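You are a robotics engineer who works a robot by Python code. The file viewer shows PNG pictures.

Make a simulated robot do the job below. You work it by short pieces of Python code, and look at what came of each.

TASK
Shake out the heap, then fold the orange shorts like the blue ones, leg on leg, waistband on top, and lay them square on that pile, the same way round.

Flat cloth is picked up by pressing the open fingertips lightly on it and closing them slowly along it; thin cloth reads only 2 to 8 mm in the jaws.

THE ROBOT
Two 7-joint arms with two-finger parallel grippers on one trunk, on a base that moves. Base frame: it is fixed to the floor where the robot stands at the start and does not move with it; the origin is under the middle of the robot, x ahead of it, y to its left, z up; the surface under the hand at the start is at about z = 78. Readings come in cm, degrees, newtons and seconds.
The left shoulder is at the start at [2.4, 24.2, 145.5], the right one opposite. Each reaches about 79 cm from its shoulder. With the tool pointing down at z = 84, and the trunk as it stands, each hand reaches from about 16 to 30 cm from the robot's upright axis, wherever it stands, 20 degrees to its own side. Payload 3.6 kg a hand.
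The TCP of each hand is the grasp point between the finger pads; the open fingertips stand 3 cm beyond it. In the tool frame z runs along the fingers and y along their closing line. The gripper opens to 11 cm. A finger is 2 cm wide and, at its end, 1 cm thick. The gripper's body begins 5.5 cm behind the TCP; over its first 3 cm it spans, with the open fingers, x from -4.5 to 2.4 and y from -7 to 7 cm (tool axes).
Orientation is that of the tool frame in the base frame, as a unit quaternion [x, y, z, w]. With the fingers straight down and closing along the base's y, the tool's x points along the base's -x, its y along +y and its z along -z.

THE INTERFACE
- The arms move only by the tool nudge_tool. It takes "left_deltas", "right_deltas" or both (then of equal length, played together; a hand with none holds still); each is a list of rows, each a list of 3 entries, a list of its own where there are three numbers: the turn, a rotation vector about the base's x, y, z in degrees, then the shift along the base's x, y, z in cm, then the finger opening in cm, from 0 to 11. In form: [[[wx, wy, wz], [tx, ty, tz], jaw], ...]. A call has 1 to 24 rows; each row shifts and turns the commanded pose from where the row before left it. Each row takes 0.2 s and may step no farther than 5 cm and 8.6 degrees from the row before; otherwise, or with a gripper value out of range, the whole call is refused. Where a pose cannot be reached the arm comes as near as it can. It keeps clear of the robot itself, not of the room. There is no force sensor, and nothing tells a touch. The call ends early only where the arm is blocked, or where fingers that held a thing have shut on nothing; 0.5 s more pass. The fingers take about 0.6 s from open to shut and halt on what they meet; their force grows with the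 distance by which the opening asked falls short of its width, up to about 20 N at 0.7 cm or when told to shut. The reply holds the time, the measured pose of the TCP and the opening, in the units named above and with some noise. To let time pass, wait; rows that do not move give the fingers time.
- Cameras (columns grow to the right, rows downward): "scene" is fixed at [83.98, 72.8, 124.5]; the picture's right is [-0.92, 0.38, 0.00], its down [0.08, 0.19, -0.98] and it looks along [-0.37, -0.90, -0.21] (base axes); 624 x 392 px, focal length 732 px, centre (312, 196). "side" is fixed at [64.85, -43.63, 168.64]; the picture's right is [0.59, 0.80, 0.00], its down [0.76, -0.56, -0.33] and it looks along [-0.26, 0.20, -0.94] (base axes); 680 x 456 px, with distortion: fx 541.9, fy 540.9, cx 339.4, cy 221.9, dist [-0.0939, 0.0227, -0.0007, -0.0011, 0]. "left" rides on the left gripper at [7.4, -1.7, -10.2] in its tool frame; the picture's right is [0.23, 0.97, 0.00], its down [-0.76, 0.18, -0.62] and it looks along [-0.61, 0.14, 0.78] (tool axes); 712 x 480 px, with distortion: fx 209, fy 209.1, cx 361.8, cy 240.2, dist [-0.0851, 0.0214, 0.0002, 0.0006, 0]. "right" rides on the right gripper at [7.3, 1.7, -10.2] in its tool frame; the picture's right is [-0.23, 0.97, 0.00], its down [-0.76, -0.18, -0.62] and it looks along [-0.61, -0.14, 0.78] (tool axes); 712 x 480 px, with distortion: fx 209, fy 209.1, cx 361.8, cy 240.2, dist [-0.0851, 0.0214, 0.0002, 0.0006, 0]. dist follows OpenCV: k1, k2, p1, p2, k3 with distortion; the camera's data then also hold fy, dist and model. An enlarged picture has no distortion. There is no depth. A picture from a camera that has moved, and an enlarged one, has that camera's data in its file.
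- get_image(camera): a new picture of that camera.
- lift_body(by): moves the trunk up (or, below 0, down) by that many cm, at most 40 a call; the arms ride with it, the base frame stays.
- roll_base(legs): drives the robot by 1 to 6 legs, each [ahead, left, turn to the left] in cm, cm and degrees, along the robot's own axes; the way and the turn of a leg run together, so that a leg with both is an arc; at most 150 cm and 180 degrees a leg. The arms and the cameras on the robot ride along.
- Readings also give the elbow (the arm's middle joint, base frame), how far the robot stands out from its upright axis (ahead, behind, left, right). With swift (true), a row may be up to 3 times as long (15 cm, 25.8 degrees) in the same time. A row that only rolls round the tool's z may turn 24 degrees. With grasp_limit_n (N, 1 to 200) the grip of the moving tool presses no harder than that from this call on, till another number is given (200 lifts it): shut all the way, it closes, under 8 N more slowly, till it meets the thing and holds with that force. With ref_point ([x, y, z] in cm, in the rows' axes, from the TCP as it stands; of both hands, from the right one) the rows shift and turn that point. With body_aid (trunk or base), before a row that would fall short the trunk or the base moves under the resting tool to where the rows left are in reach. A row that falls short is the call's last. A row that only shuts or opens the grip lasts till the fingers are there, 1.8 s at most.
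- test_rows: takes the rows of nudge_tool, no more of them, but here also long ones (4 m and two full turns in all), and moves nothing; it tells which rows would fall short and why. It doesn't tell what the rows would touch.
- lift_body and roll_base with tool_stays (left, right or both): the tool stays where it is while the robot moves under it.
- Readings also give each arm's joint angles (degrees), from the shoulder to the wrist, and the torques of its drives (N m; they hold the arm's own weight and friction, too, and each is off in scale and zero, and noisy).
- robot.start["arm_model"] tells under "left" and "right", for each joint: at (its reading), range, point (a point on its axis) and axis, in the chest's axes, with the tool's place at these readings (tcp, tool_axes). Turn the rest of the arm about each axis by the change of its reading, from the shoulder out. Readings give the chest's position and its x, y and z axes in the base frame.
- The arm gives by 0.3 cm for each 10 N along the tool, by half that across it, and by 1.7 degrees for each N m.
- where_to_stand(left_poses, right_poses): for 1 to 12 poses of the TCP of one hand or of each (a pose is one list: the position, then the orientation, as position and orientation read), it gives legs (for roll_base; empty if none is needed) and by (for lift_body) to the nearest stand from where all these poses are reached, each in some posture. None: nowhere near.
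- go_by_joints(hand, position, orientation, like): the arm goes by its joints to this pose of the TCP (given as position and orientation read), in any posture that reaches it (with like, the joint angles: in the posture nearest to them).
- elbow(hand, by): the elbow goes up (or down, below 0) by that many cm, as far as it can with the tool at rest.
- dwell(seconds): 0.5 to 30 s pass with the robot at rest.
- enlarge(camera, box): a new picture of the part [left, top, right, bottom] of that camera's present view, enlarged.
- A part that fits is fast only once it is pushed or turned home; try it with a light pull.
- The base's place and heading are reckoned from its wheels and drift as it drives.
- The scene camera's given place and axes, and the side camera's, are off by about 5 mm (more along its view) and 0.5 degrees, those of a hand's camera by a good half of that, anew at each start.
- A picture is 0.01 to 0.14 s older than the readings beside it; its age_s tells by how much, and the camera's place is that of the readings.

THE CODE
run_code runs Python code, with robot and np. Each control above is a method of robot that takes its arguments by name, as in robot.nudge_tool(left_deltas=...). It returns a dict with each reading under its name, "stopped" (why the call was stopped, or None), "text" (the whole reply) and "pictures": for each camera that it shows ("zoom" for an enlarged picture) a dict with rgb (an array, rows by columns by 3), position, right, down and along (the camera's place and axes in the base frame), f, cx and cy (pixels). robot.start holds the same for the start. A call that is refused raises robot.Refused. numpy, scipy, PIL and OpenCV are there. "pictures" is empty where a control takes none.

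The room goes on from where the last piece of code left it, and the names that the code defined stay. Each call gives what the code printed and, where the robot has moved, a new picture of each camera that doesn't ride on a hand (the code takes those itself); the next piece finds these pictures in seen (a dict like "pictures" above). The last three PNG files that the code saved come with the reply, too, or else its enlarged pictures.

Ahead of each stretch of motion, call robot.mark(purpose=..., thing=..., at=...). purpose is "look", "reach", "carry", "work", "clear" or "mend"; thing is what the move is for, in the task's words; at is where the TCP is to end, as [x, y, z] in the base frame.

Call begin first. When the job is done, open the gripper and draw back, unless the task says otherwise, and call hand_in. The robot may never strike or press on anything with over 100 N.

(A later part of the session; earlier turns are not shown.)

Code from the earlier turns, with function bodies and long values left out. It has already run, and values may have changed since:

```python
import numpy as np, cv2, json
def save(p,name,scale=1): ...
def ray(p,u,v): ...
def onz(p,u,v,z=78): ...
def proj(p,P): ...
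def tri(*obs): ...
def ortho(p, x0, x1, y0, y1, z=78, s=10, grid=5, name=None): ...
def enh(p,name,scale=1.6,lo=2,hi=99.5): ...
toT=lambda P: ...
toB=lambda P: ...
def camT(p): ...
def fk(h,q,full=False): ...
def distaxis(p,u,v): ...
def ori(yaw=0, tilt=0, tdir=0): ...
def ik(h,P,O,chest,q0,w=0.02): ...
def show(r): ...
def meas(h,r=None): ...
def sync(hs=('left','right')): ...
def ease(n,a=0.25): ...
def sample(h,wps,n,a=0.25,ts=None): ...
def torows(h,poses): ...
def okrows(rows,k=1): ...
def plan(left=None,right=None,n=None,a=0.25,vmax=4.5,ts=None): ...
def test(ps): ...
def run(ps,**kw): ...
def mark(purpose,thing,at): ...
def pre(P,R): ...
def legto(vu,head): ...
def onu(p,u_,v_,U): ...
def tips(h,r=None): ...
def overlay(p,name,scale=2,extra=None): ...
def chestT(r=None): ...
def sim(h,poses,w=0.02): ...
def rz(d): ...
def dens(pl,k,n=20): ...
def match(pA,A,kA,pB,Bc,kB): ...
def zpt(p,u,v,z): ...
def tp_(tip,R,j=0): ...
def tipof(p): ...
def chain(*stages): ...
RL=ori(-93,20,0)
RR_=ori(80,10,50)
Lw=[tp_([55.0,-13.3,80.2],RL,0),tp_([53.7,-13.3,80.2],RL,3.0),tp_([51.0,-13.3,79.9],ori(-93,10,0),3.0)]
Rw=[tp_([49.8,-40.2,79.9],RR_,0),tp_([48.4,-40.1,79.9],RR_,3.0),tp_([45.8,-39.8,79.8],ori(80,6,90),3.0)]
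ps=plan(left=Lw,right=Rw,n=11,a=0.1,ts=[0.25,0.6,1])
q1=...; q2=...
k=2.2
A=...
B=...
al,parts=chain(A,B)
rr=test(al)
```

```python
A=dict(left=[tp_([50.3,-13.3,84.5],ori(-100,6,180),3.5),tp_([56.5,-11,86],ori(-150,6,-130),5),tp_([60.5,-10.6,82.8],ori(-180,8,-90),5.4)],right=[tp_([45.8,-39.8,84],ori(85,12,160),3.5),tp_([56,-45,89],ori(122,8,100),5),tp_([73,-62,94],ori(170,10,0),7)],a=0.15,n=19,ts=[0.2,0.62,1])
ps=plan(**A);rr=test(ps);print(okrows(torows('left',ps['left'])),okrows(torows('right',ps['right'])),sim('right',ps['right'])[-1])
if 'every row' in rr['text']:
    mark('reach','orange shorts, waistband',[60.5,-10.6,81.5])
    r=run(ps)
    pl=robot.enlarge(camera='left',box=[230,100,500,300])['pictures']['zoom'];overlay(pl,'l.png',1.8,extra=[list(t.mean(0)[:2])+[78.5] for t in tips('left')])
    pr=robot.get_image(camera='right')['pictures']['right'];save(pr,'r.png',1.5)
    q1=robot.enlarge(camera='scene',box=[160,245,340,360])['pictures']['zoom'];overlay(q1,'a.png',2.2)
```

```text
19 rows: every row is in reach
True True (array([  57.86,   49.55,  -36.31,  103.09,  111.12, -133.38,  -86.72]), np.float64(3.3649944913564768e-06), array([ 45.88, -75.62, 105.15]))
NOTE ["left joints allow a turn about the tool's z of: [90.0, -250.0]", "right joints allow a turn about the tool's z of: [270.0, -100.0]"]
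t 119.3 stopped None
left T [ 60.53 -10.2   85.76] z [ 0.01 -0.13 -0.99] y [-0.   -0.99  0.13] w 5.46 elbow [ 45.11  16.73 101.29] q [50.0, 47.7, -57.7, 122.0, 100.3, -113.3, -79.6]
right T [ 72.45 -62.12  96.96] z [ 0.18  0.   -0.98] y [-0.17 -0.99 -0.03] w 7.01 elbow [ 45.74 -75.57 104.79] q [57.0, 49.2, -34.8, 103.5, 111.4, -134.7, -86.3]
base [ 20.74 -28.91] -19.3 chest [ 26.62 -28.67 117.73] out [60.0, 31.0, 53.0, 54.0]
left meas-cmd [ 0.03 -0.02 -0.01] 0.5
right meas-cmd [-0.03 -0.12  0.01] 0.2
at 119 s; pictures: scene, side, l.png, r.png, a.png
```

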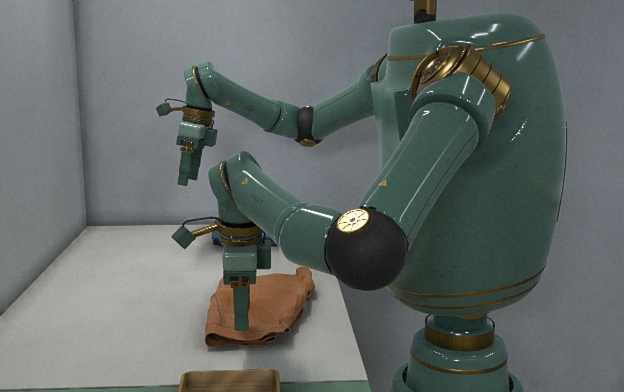

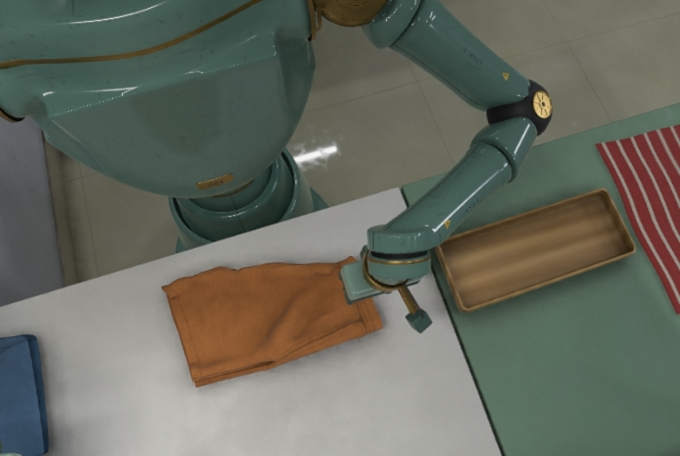

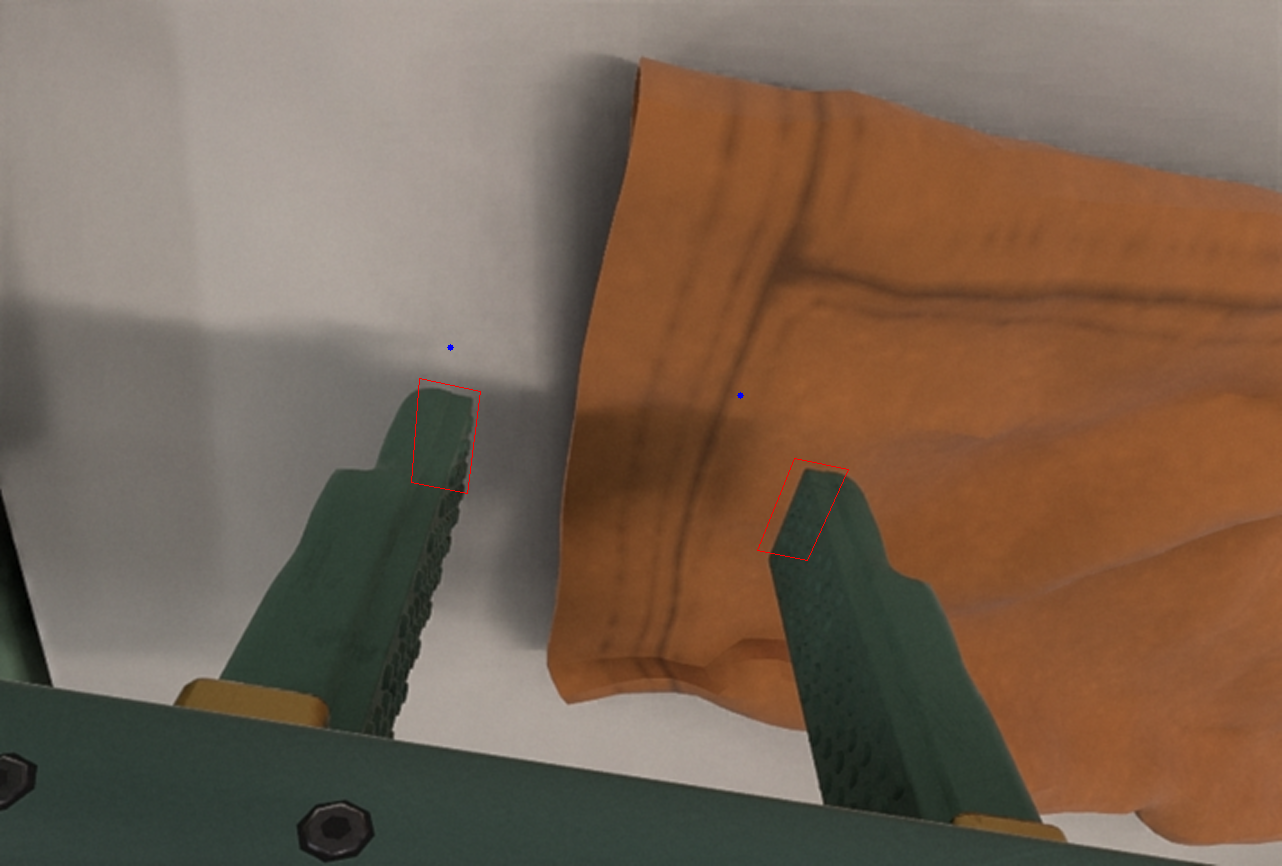

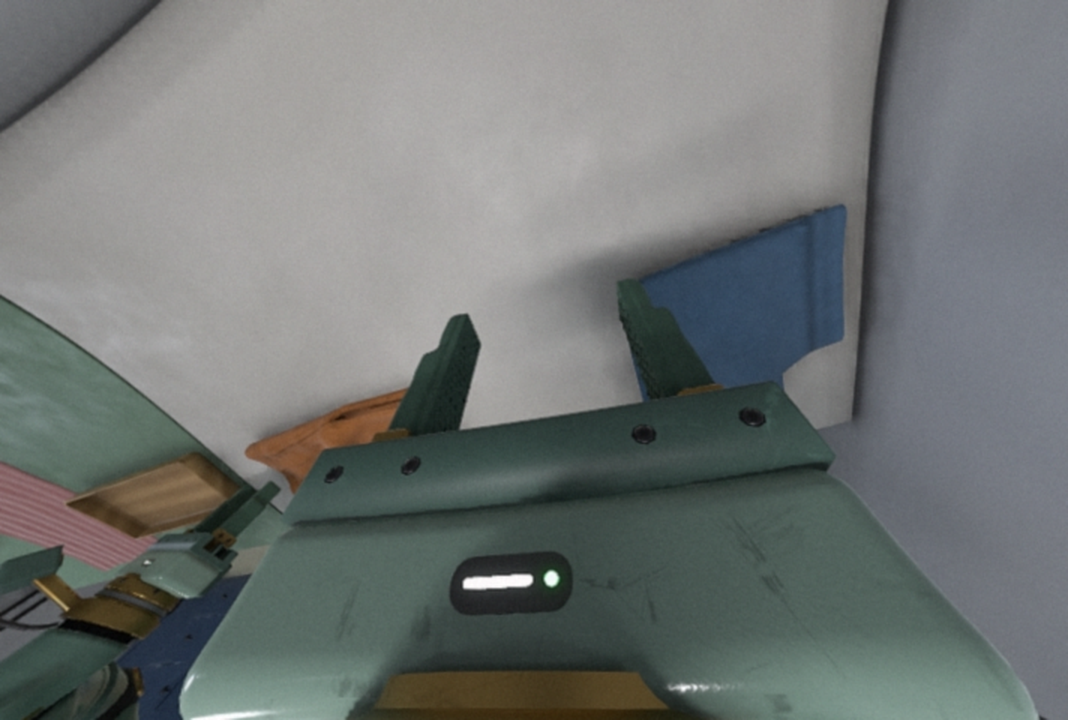

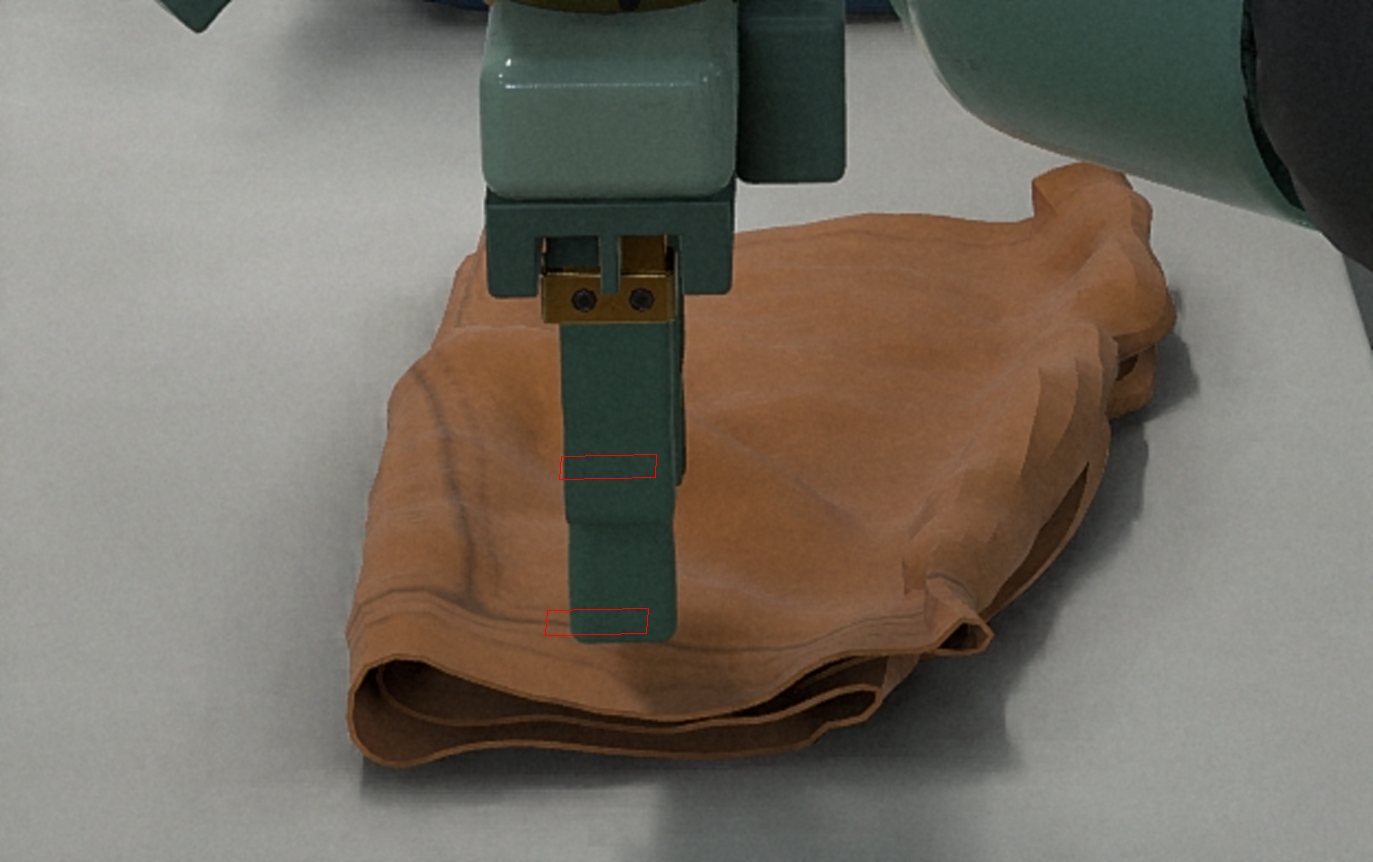

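```python
Rg=ori(-180,13,-90)
ps=plan(left=[tp_([60.5,-11.0,78.95],Rg,5.4)],n=5)
r=run(ps);print(r['left_joint torques'])
pl=robot.enlarge(camera='left',box=[250,120,480,290])['pictures']['zoom'];save(pl,'l0.png',1.5)
```

```text
NOTE ["left joints allow a turn about the tool's z of: [80.0, -260.0]"]
t 120.7 stopped None
left T [ 60.45 -10.29  81.92] z [ 0.   -0.22 -0.98] y [-0.   -0.98  0.22] w 5.49 elbow [42.87 16.79 99.32] q [42.0, 47.5, -54.4, 118.0, 92.7, -103.1, -90.6]
right T [ 72.4  -62.11  97.  ] z [ 0.18  0.   -0.98] y [-0.17 -0.99 -0.03] w 7.01 elbow [ 45.84 -75.53 104.8 ] q [57.0, 49.2, -34.8, 103.5, 111.4, -134.6, -86.3]
base [ 20.74 -28.91] -19.2 chest [ 26.57 -28.67 117.75] out [59.0, 31.0, 53.0, 54.0]
left meas-cmd [-0.05  0.03  0.05] 0.6
[10.4, 2.83, 4.77, 2.9, -0.13, 0.31, 0.07]
at 121 s; pictures: scene, side, l0.png
```

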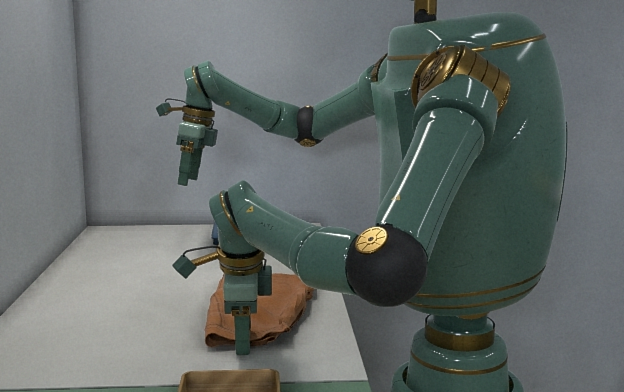

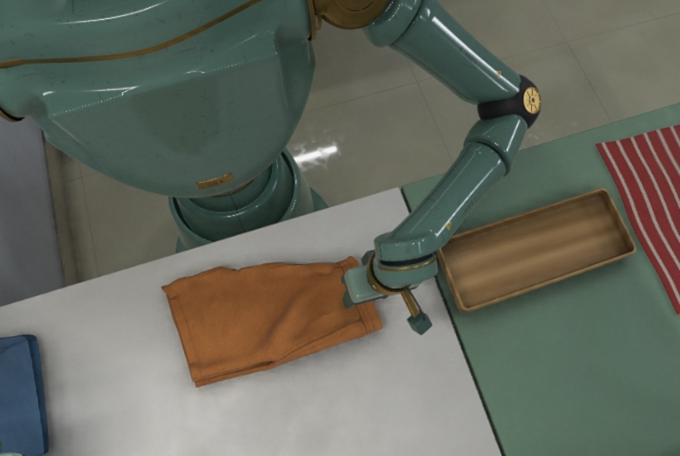

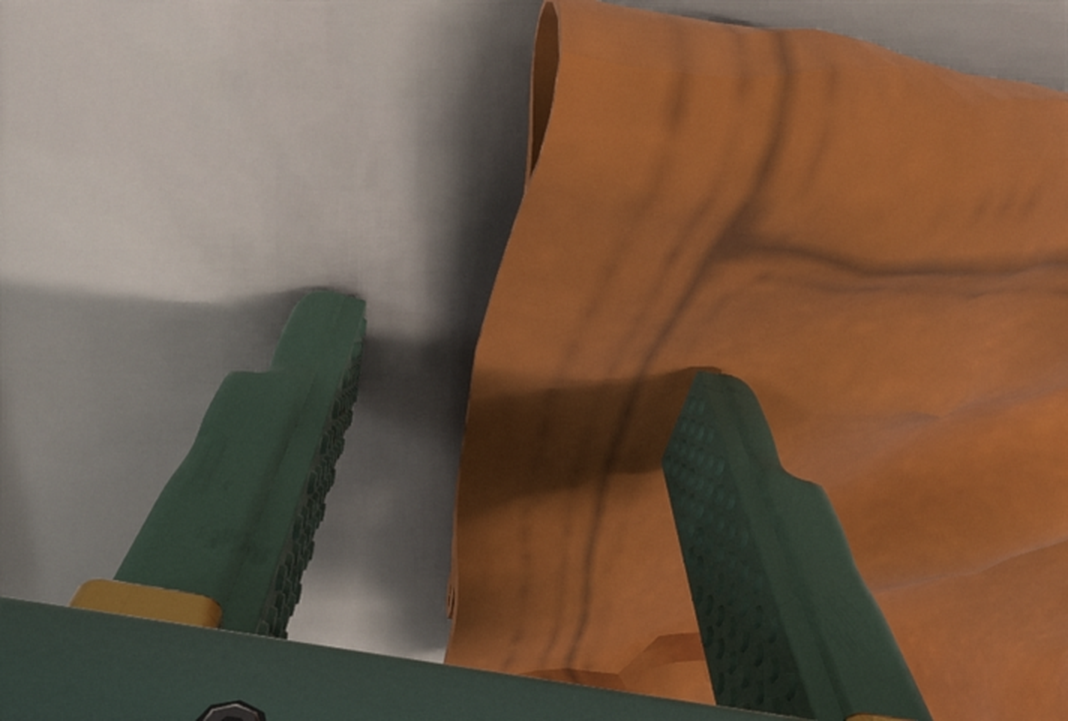

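```python
ps={'left':[tp_([60.5,u,z],Rg,j) for u,z,j in ((-11.0,78.8,4.7),(-11.0,78.72,4.0),(-11.0,78.65,3.3),(-11.0,78.6,2.6),(-11.0,78.6,1.9),(-11.0,78.62,1.2),(-11.0,78.7,0))]}
r=run(ps)
pl=robot.enlarge(camera='left',box=[250,120,480,290])['pictures']['zoom'];save(pl,'l0.png',1.5)
q1=robot.enlarge(camera='scene',box=[190,290,310,365])['pictures']['zoom'];save(q1,'a.png',2)
q2=robot.enlarge(camera='side',box=[150,235,410,410])['pictures']['zoom'];ortho(camT(q2),42,72,-50,-2,z=80,s=25,grid=5,name='o.png')
```

```text
NOTE ["left joints allow a turn about the tool's z of: [80.0, -260.0]"]
t 132.6 stopped None
left T [ 60.51 -10.31  81.71] z [-0.   -0.23 -0.97] y [ 0.   -0.97  0.23] w 0.62 elbow [42.64 16.82 99.2 ] q [41.5, 47.6, -54.1, 117.7, 92.4, -102.1, -91.4]
right T [ 72.41 -62.11  96.97] z [ 0.18  0.   -0.98] y [-0.17 -0.99 -0.03] w 7.01 elbow [ 45.84 -75.53 104.8 ] q [57.0, 49.2, -34.8, 103.5, 111.4, -134.7, -86.3]
base [ 20.74 -28.91] -19.2 chest [ 26.59 -28.67 117.74] out [59.0, 31.0, 53.0, 54.0]
left meas-cmd [0.01 0.01 0.09] 0.1
at 133 s; pictures: scene, side, l0.png, a.png, o.png
```

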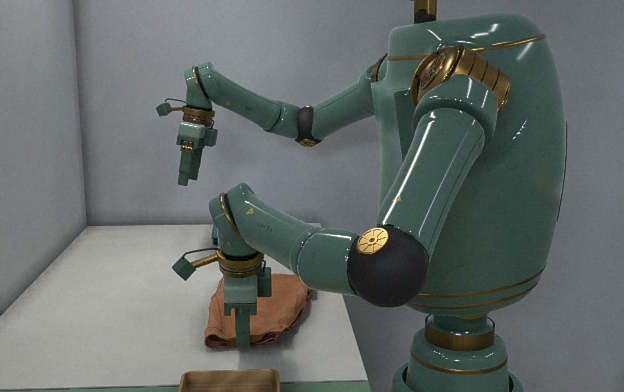

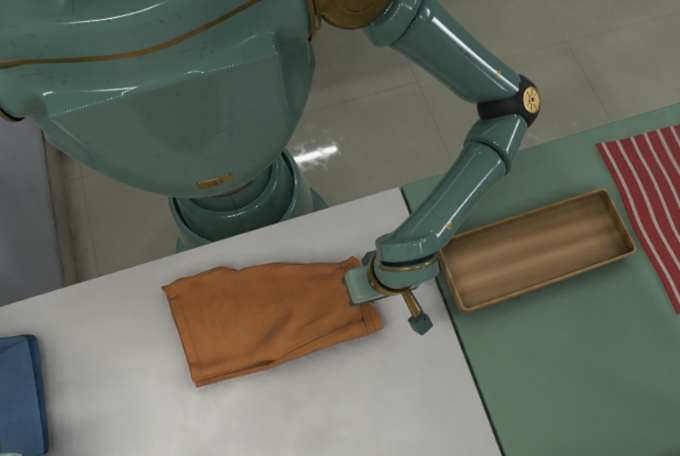

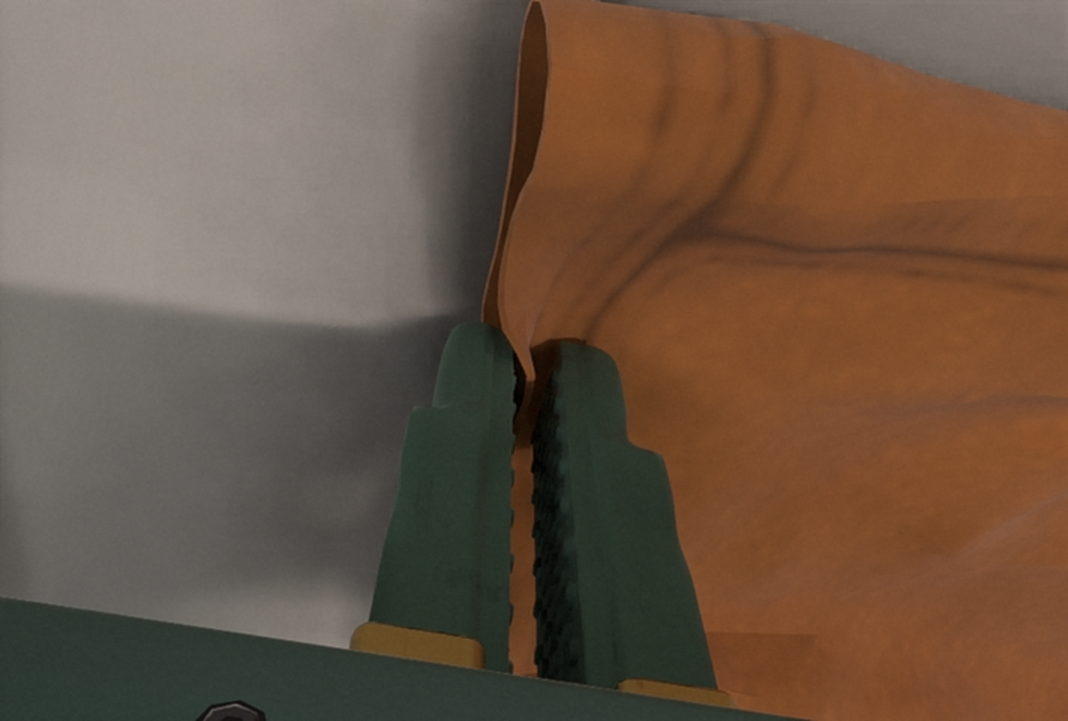

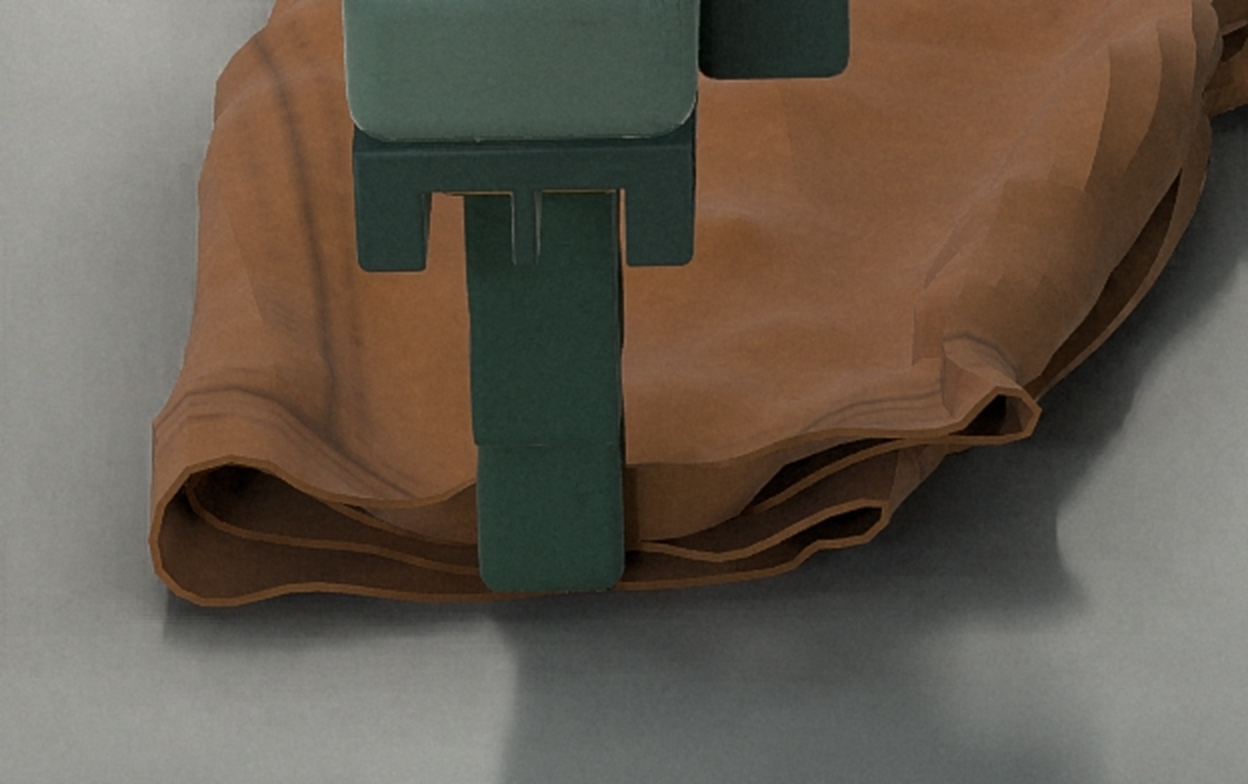

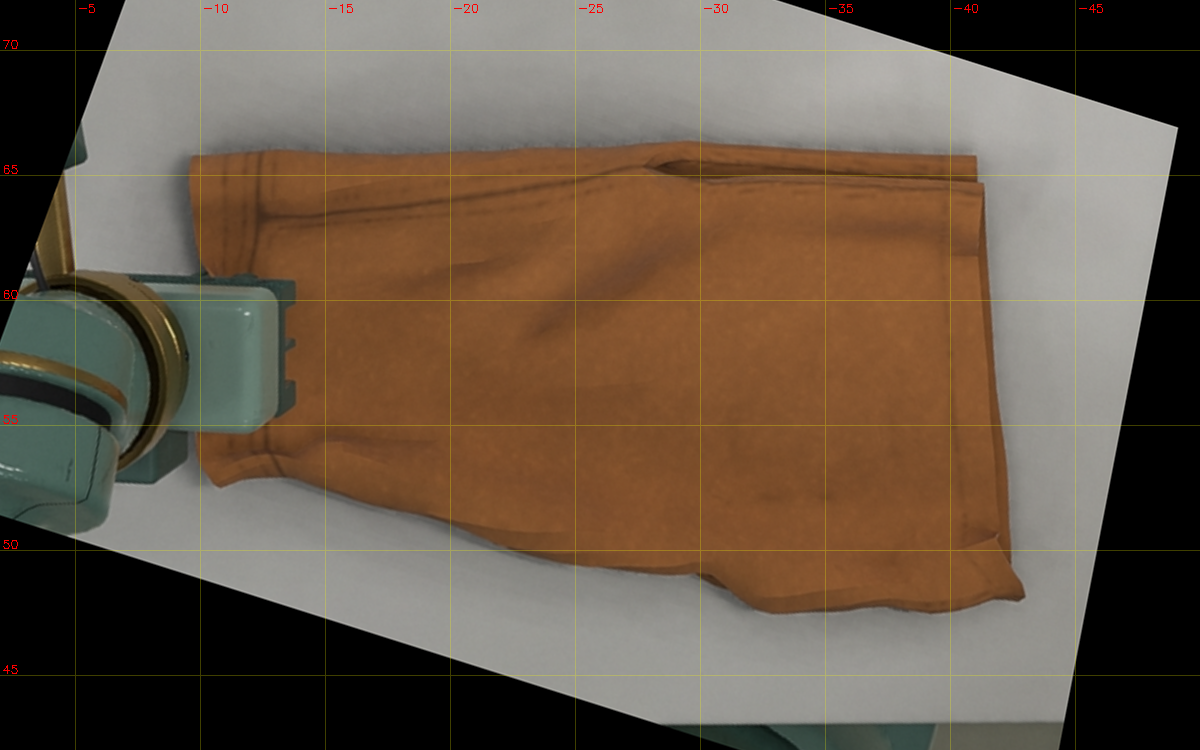

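```python
mark('mend','orange shorts, waistband: take all four layers',[60.5,-14,81.6])
R6=ori(-180,6,-90)
ps={'left':[tp_([60.5,-10.9,79.3],Rg,2.5),tp_([60.5,-11.2,80.1],ori(-180,10,-90),5.0),tp_([60.5,-11.7,80.2],ori(-180,7,-90),5.8),tp_([60.5,-11.8,79.3],R6,5.8),tp_([60.5,-11.8,78.45],R6,5.8)]}
r=run(ps);print(r['left_joint torques'])
pl=robot.enlarge(camera='left',box=[250,120,480,290])['pictures']['zoom'];save(pl,'l0.png',1.5)
q1=robot.enlarge(camera='scene',box=[190,290,310,365])['pictures']['zoom'];save(q1,'a.png',2)
```

```text
NOTE ["left joints allow a turn about the tool's z of: [90.0, -250.0]"]
t 134.0 stopped None
left T [ 60.45 -11.45  81.54] z [ 0.  -0.1 -1. ] y [ 0.  -1.   0.1] w 5.83 elbow [44.82 14.82 98.7 ] q [45.7, 43.0, -59.4, 117.2, 92.3, -112.2, -81.1]
right T [ 72.34 -62.16  96.99] z [ 0.18  0.   -0.98] y [-0.17 -0.99 -0.03] w 7.01 elbow [ 45.75 -75.56 104.78] q [56.9, 49.2, -34.8, 103.5, 111.3, -134.6, -86.3]
base [ 20.73 -28.9 ] -19.2 chest [ 26.53 -28.71 117.8 ] out [59.0, 31.0, 51.0, 54.0]
left meas-cmd [-0.05  0.04  0.11] 0.5
[10.21, 2.65, 4.42, 2.39, -0.25, -0.01, 0.05]
at 134 s; pictures: scene, side, l0.png, a.png
```

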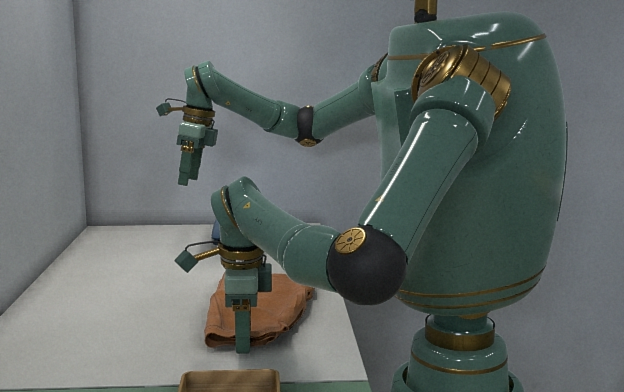

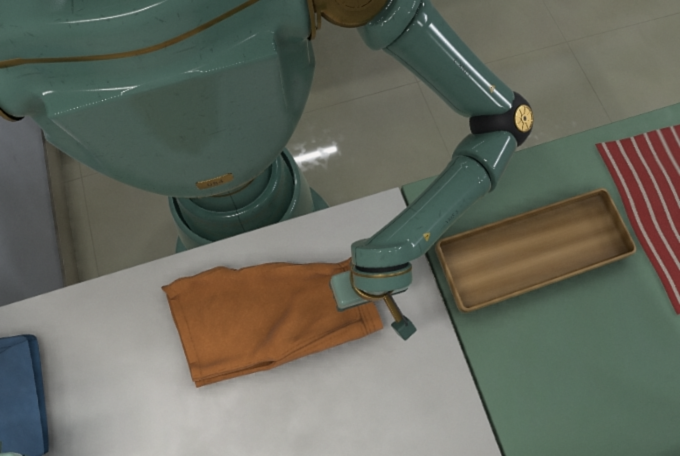

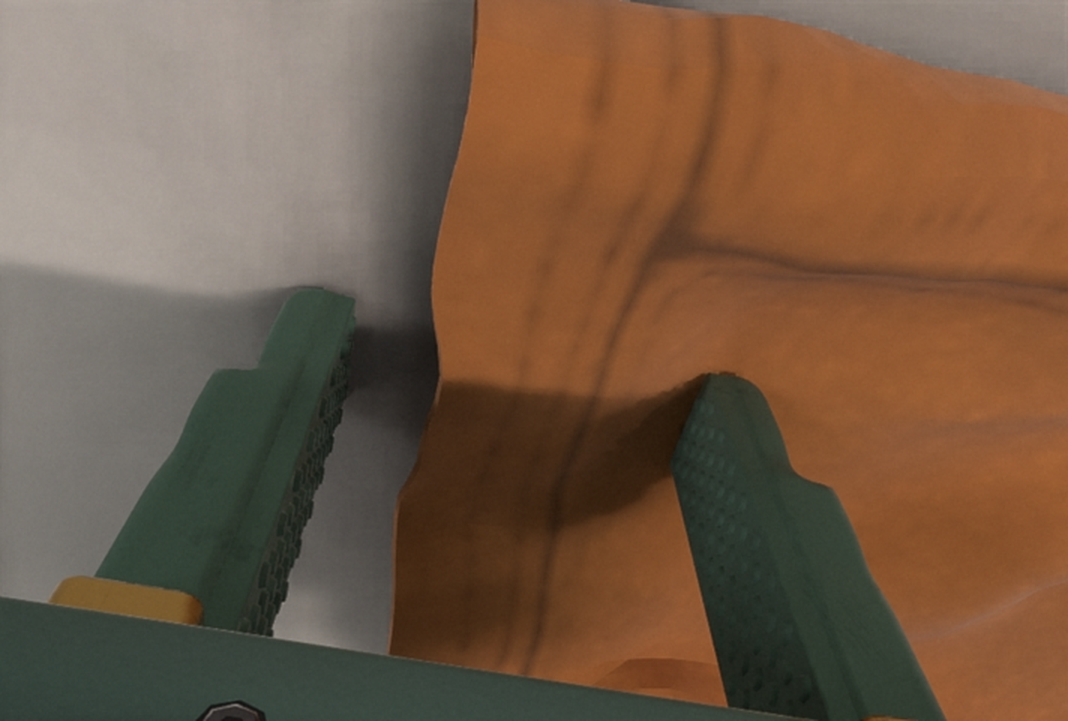

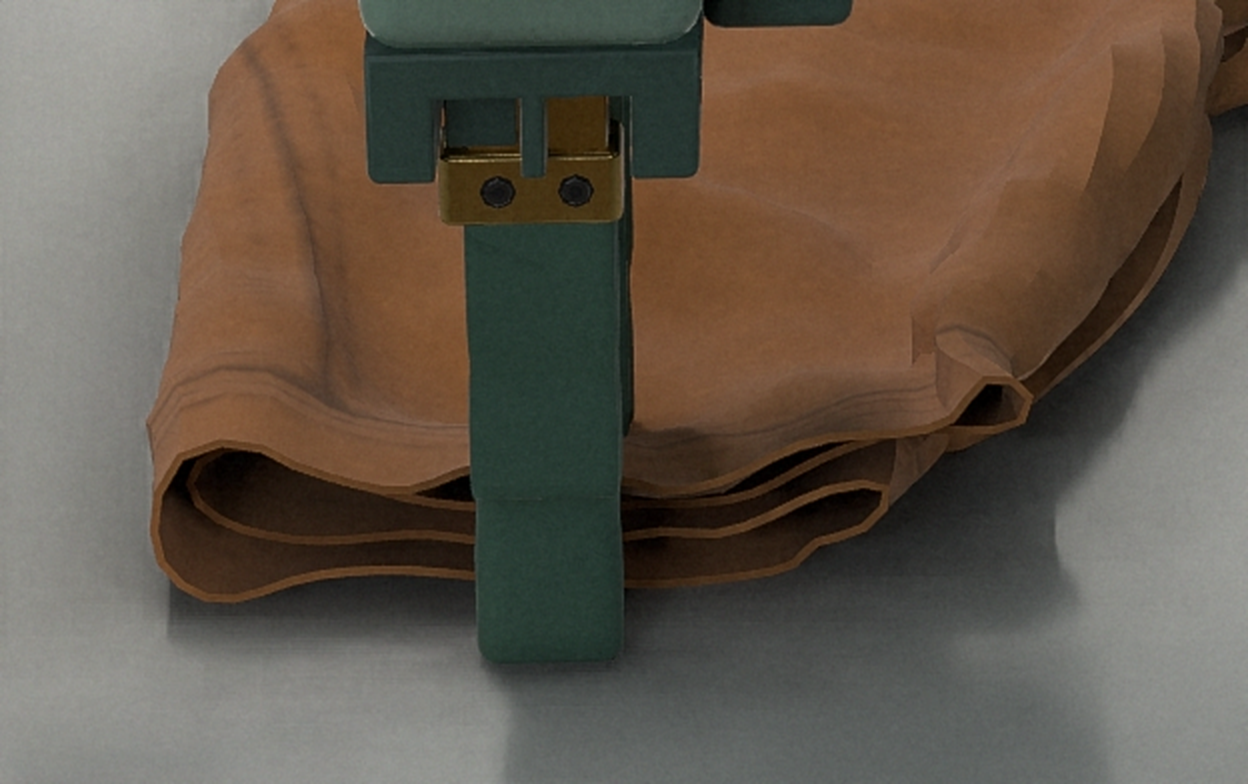

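```python
inner=np.array([60.5,-14.7,78.68]);L=[]
for w,t in ((5.1,6.5),(4.4,7.5),(3.7,8.5),(3.0,10),(2.3,12.5),(1.6,15),(0.9,16)):
    R=ori(-180,t,-90);y=R.as_matrix()[:,1];L.append(tp_(inner-y*max(w,1.2)/2,R,w))
L.append((L[-1][0]+[0,0,0.05],L[-1][1],0))
r=run({'left':L})
pl=robot.enlarge(camera='left',box=[250,120,480,290])['pictures']['zoom'];save(pl,'l0.png',1.5)
q1=robot.enlarge(camera='scene',box=[190,290,310,365])['pictures']['zoom'];save(q1,'a.png',2)
```

```text
NOTE ["left joints allow a turn about the tool's z of: [80.0, -260.0]"]
t 136.1 stopped None
left T [ 60.48 -13.27  81.57] z [ 0.01 -0.27 -0.96] y [-0.   -0.96  0.27] w 0.71 elbow [43.18 15.21 97.91] q [41.0, 43.7, -54.2, 117.2, 90.5, -101.3, -90.3]
right T [ 72.39 -62.15  96.96] z [ 0.18  0.   -0.98] y [-0.17 -0.99 -0.03] w 7.01 elbow [ 45.75 -75.56 104.78] q [56.9, 49.2, -34.8, 103.5, 111.4, -134.6, -86.3]
base [ 20.74 -28.91] -19.3 chest [ 26.6  -28.68 117.78] out [59.0, 31.0, 52.0, 54.0]
left meas-cmd [-0.02  0.03  0.12] 0.5
at 136 s; pictures: scene, side, l0.png, a.png
```

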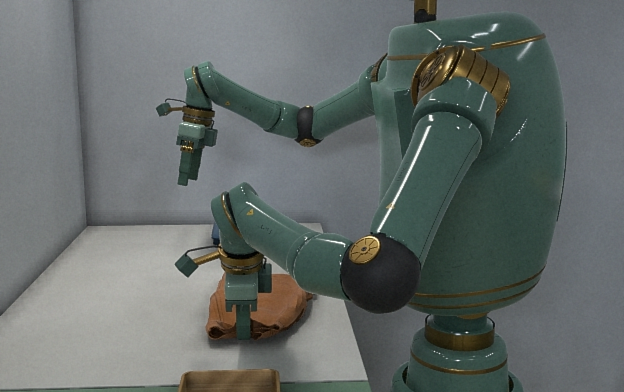

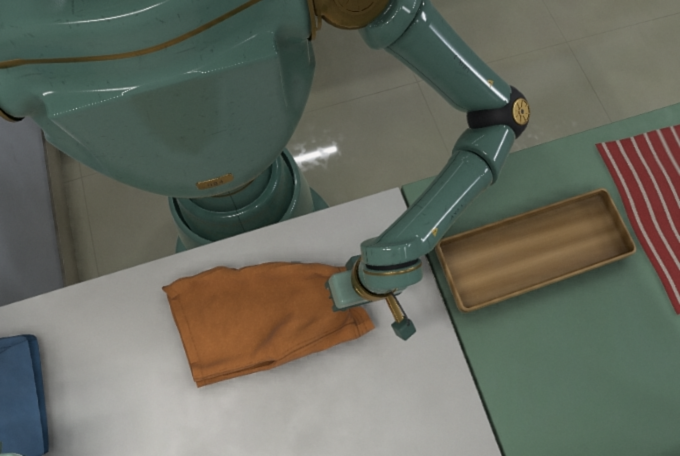

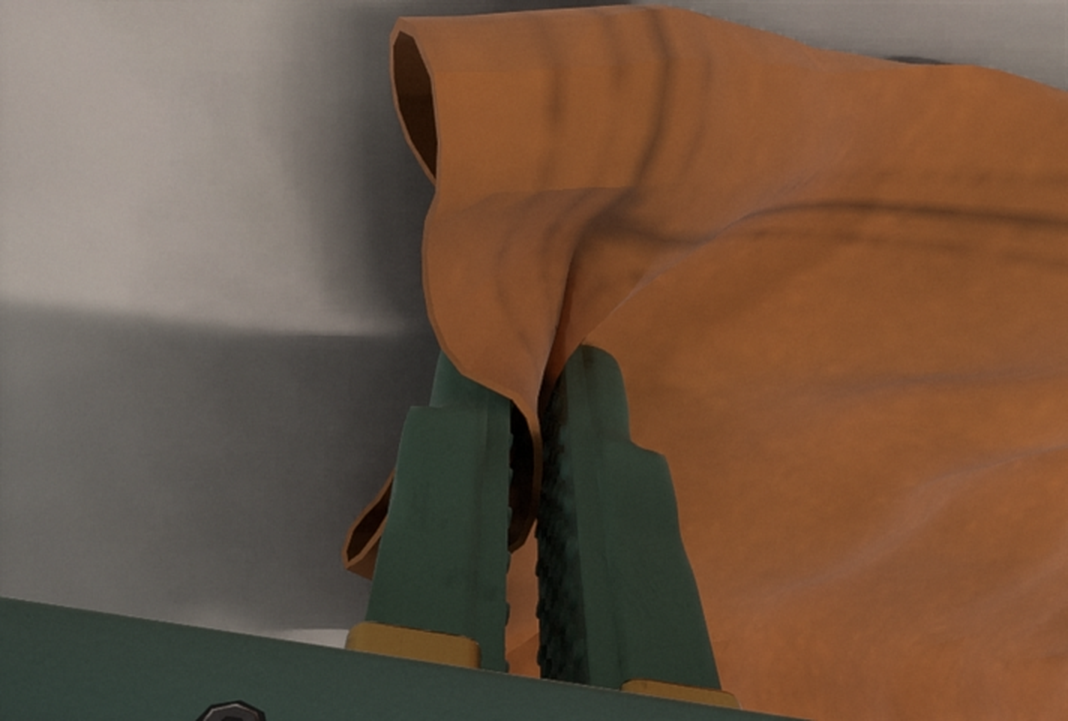

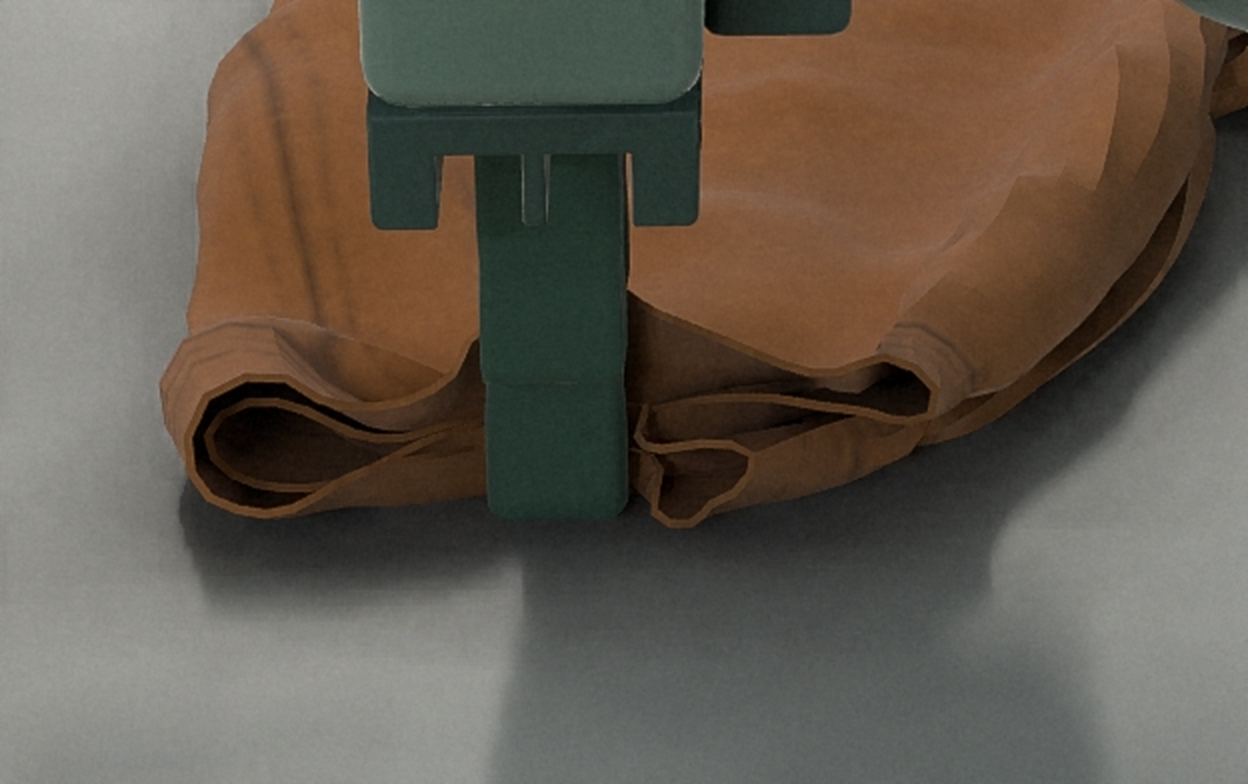

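```python
Lw=[tp_([60.5,-16.0,84.0],ori(-180,16,-90)),tp_([60.5,-21.5,89.5],ori(-180,12,-80)),tp_([60.5,-28.3,92.0],ori(-180,5,-30)),tp_([60.5,-35,89.0],ori(-180,6,50)),tp_([60.5,-39.8,84.8],ori(-180,9,70)),tp_([60.5,-42.3,81.6],ori(-180,10,75))]
ps=plan(left=Lw,n=22,a=0.15);rr=test(ps)
for (q,e,el),p in list(zip(sim('left',ps['left']),ps['left']))[1::4]: print(tipof(p).round(0),q.round(0),round(e,2),el.round(0))
if 'every row' in rr['text']:
    mark('work','fold the waistband of the orange shorts over onto the legs',Lw[-1][0])
    r=run(ps)
    pl=robot.get_image(camera='left')['pictures']['left'];save(pl,'l.png',1.5)
    pr=robot.enlarge(camera='right',box=[160,200,400,340])['pictures']['zoom'];save(pr,'r.png',1.5)
    q1=robot.enlarge(camera='scene',box=[180,235,340,345])['pictures']['zoom'];save(q1,'a.png',2)
```

```text
22 rows: every row is in reach
[ 60. -14.  80.] [  43.   44.  -55.  118.   94. -103.  -88.] 0.0 [44. 15. 98.]
[ 61. -18.  87.] [  57.   39.  -60.  123.  104. -114.  -70.] 0.0 [ 49.  13. 101.]
[ 60. -25.  91.] [  74.   24.  -72.  119.  112. -123.  -49.] 0.0 [ 56.   5. 106.]
[ 60. -32.  91.] [  81.    6.  -82.  103.  116. -128.  -40.] 0.0 [ 59.  -5. 108.]
[ 60. -39.  86.] [  77.  -10.  -86.   82.  110. -128.  -44.] 0.0 [ 57. -13. 106.]
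[ 60. -42.  82.] [  72.  -19.  -87.   66.  101. -123.  -53.] 0.0 [ 54. -18. 105.]
NOTE ["left joints allow a turn about the tool's z of: [120.0, -230.0]"]
t 141.0 stopped None
left T [ 60.32 -42.74  84.56] z [ 0.05  0.17 -0.98] y [ 0.01 -0.99 -0.17] w 0.62 elbow [ 54.04 -17.41 104.31] q [71.0, -18.5, -86.1, 66.6, 100.5, -124.4, -52.2]
right T [ 72.41 -62.13  96.94] z [ 0.18  0.   -0.98] y [-0.17 -0.99 -0.03] w 7.01 elbow [ 45.75 -75.56 104.78] q [56.8, 49.1, -34.7, 103.4, 111.2, -134.5, -86.5]
base [ 20.74 -28.91] -19.3 chest [ 26.59 -28.72 117.84] out [60.0, 31.0, 31.0, 54.0]
left meas-cmd [-0.05  0.07  0.01] 0.3
at 141 s; pictures: scene, side, l.png, r.png, a.png
```

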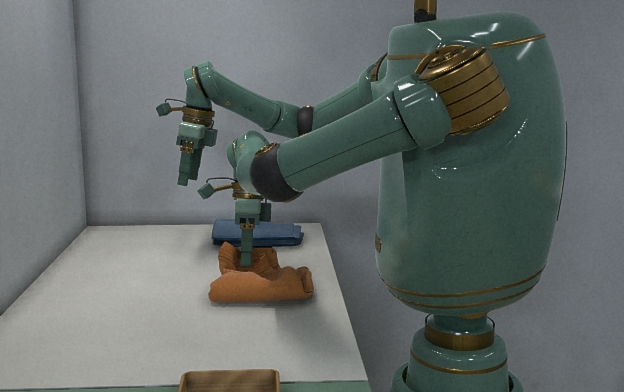

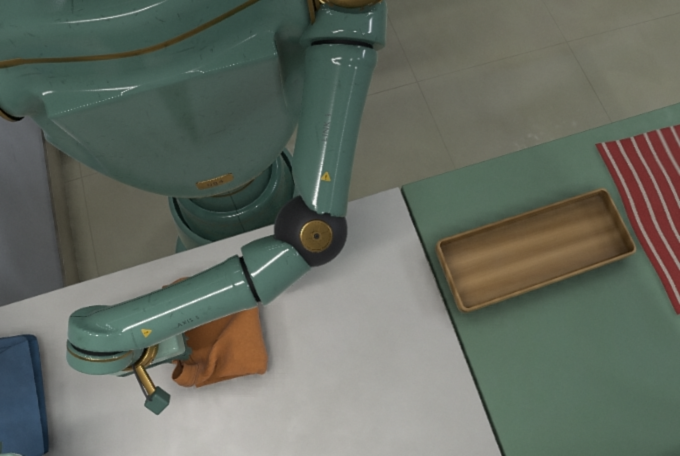

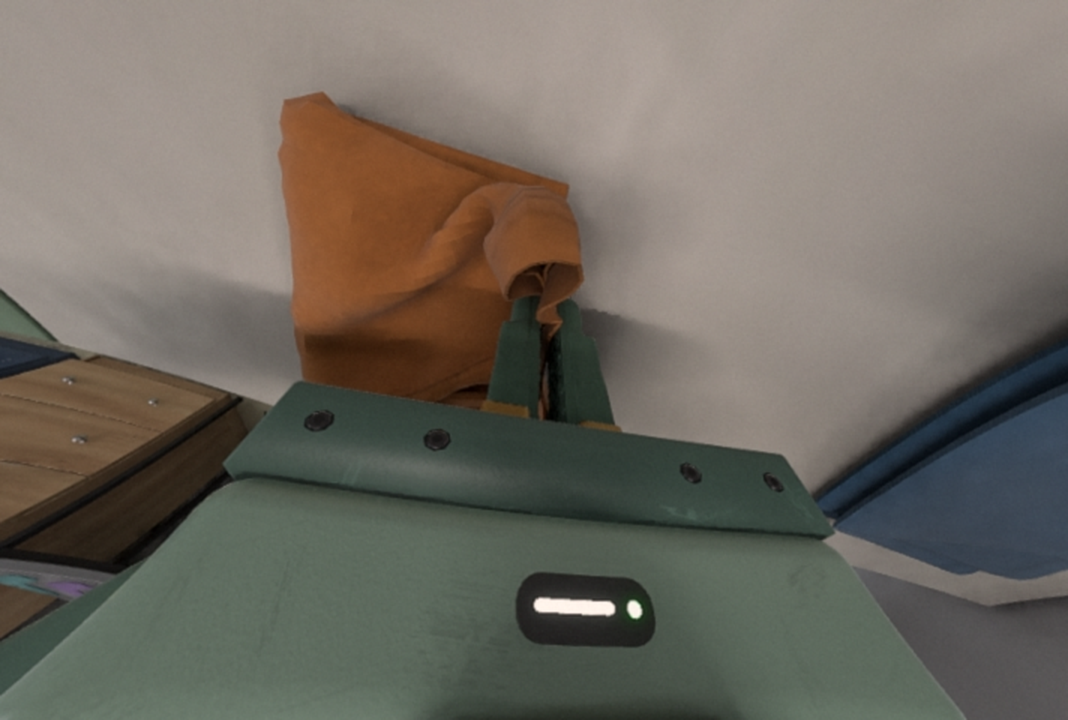

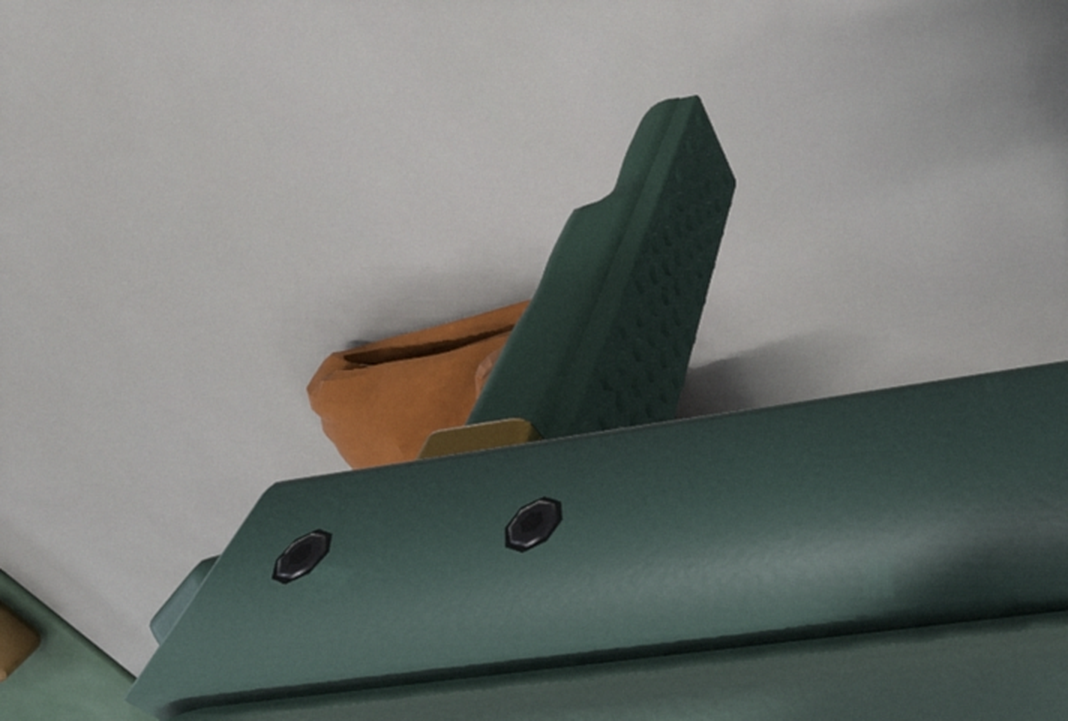

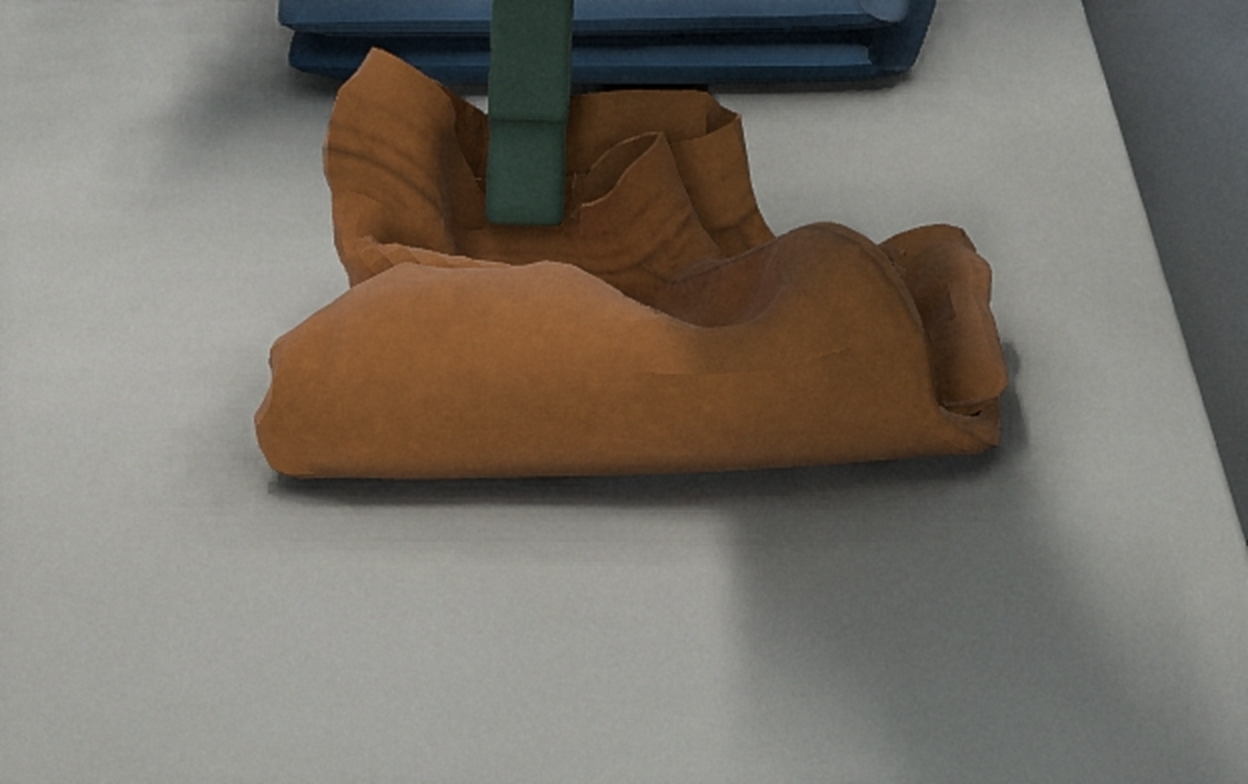

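```python
def fing(F,R,w,side=-1):
    y=R.as_matrix()[:,1];return tp_(np.array(F,float)-side*y*max(w,0.65)/2,R,w)
Lw=[fing([60.5,-42.5,80.4],ori(-180,6,75),0),fing([60.5,-42.7,80.3],ori(-180,3,-40),4.5),fing([60.5,-45.3,80.0],ori(-180,13,-75),5),fing([60.5,-47.8,79.9],ori(-180,21,-80),5)]
ps=plan(left=Lw,n=13,a=0.1,ts=[0.18,0.5,0.75,1]);rr=test(ps)
if 'every row' in rr['text']:
    r=run(ps)
    pl=robot.get_image(camera='left')['pictures']['left'];save(pl,'l.png',1.5)
    q1=robot.enlarge(camera='scene',box=[180,235,340,345])['pictures']['zoom'];save(q1,'a.png',2)
```

```text
13 rows: every row is in reach
NOTE ["left joints allow a turn about the tool's z of: [100.0, -140.0]"]
t 143.9 stopped None
left T [ 60.26 -49.08  83.57] z [ 0.06 -0.35 -0.94] y [-0.01 -0.94  0.35] w 4.96 elbow [ 52.55 -14.25  99.69] q [61.1, -12.4, -78.4, 75.2, 75.2, -91.1, -71.5]
right T [ 72.41 -62.13  96.94] z [ 0.18  0.   -0.98] y [-0.17 -0.99 -0.03] w 7.01 elbow [ 45.75 -75.56 104.78] q [56.8, 49.1, -34.7, 103.4, 111.2, -134.5, -86.5]
base [ 20.74 -28.91] -19.3 chest [ 26.59 -28.71 117.84] out [60.0, 31.0, 30.0, 54.0]
left meas-cmd [-0.03  0.   -0.01] 0.3
at 144 s; pictures: scene, side, l.png, a.png
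```

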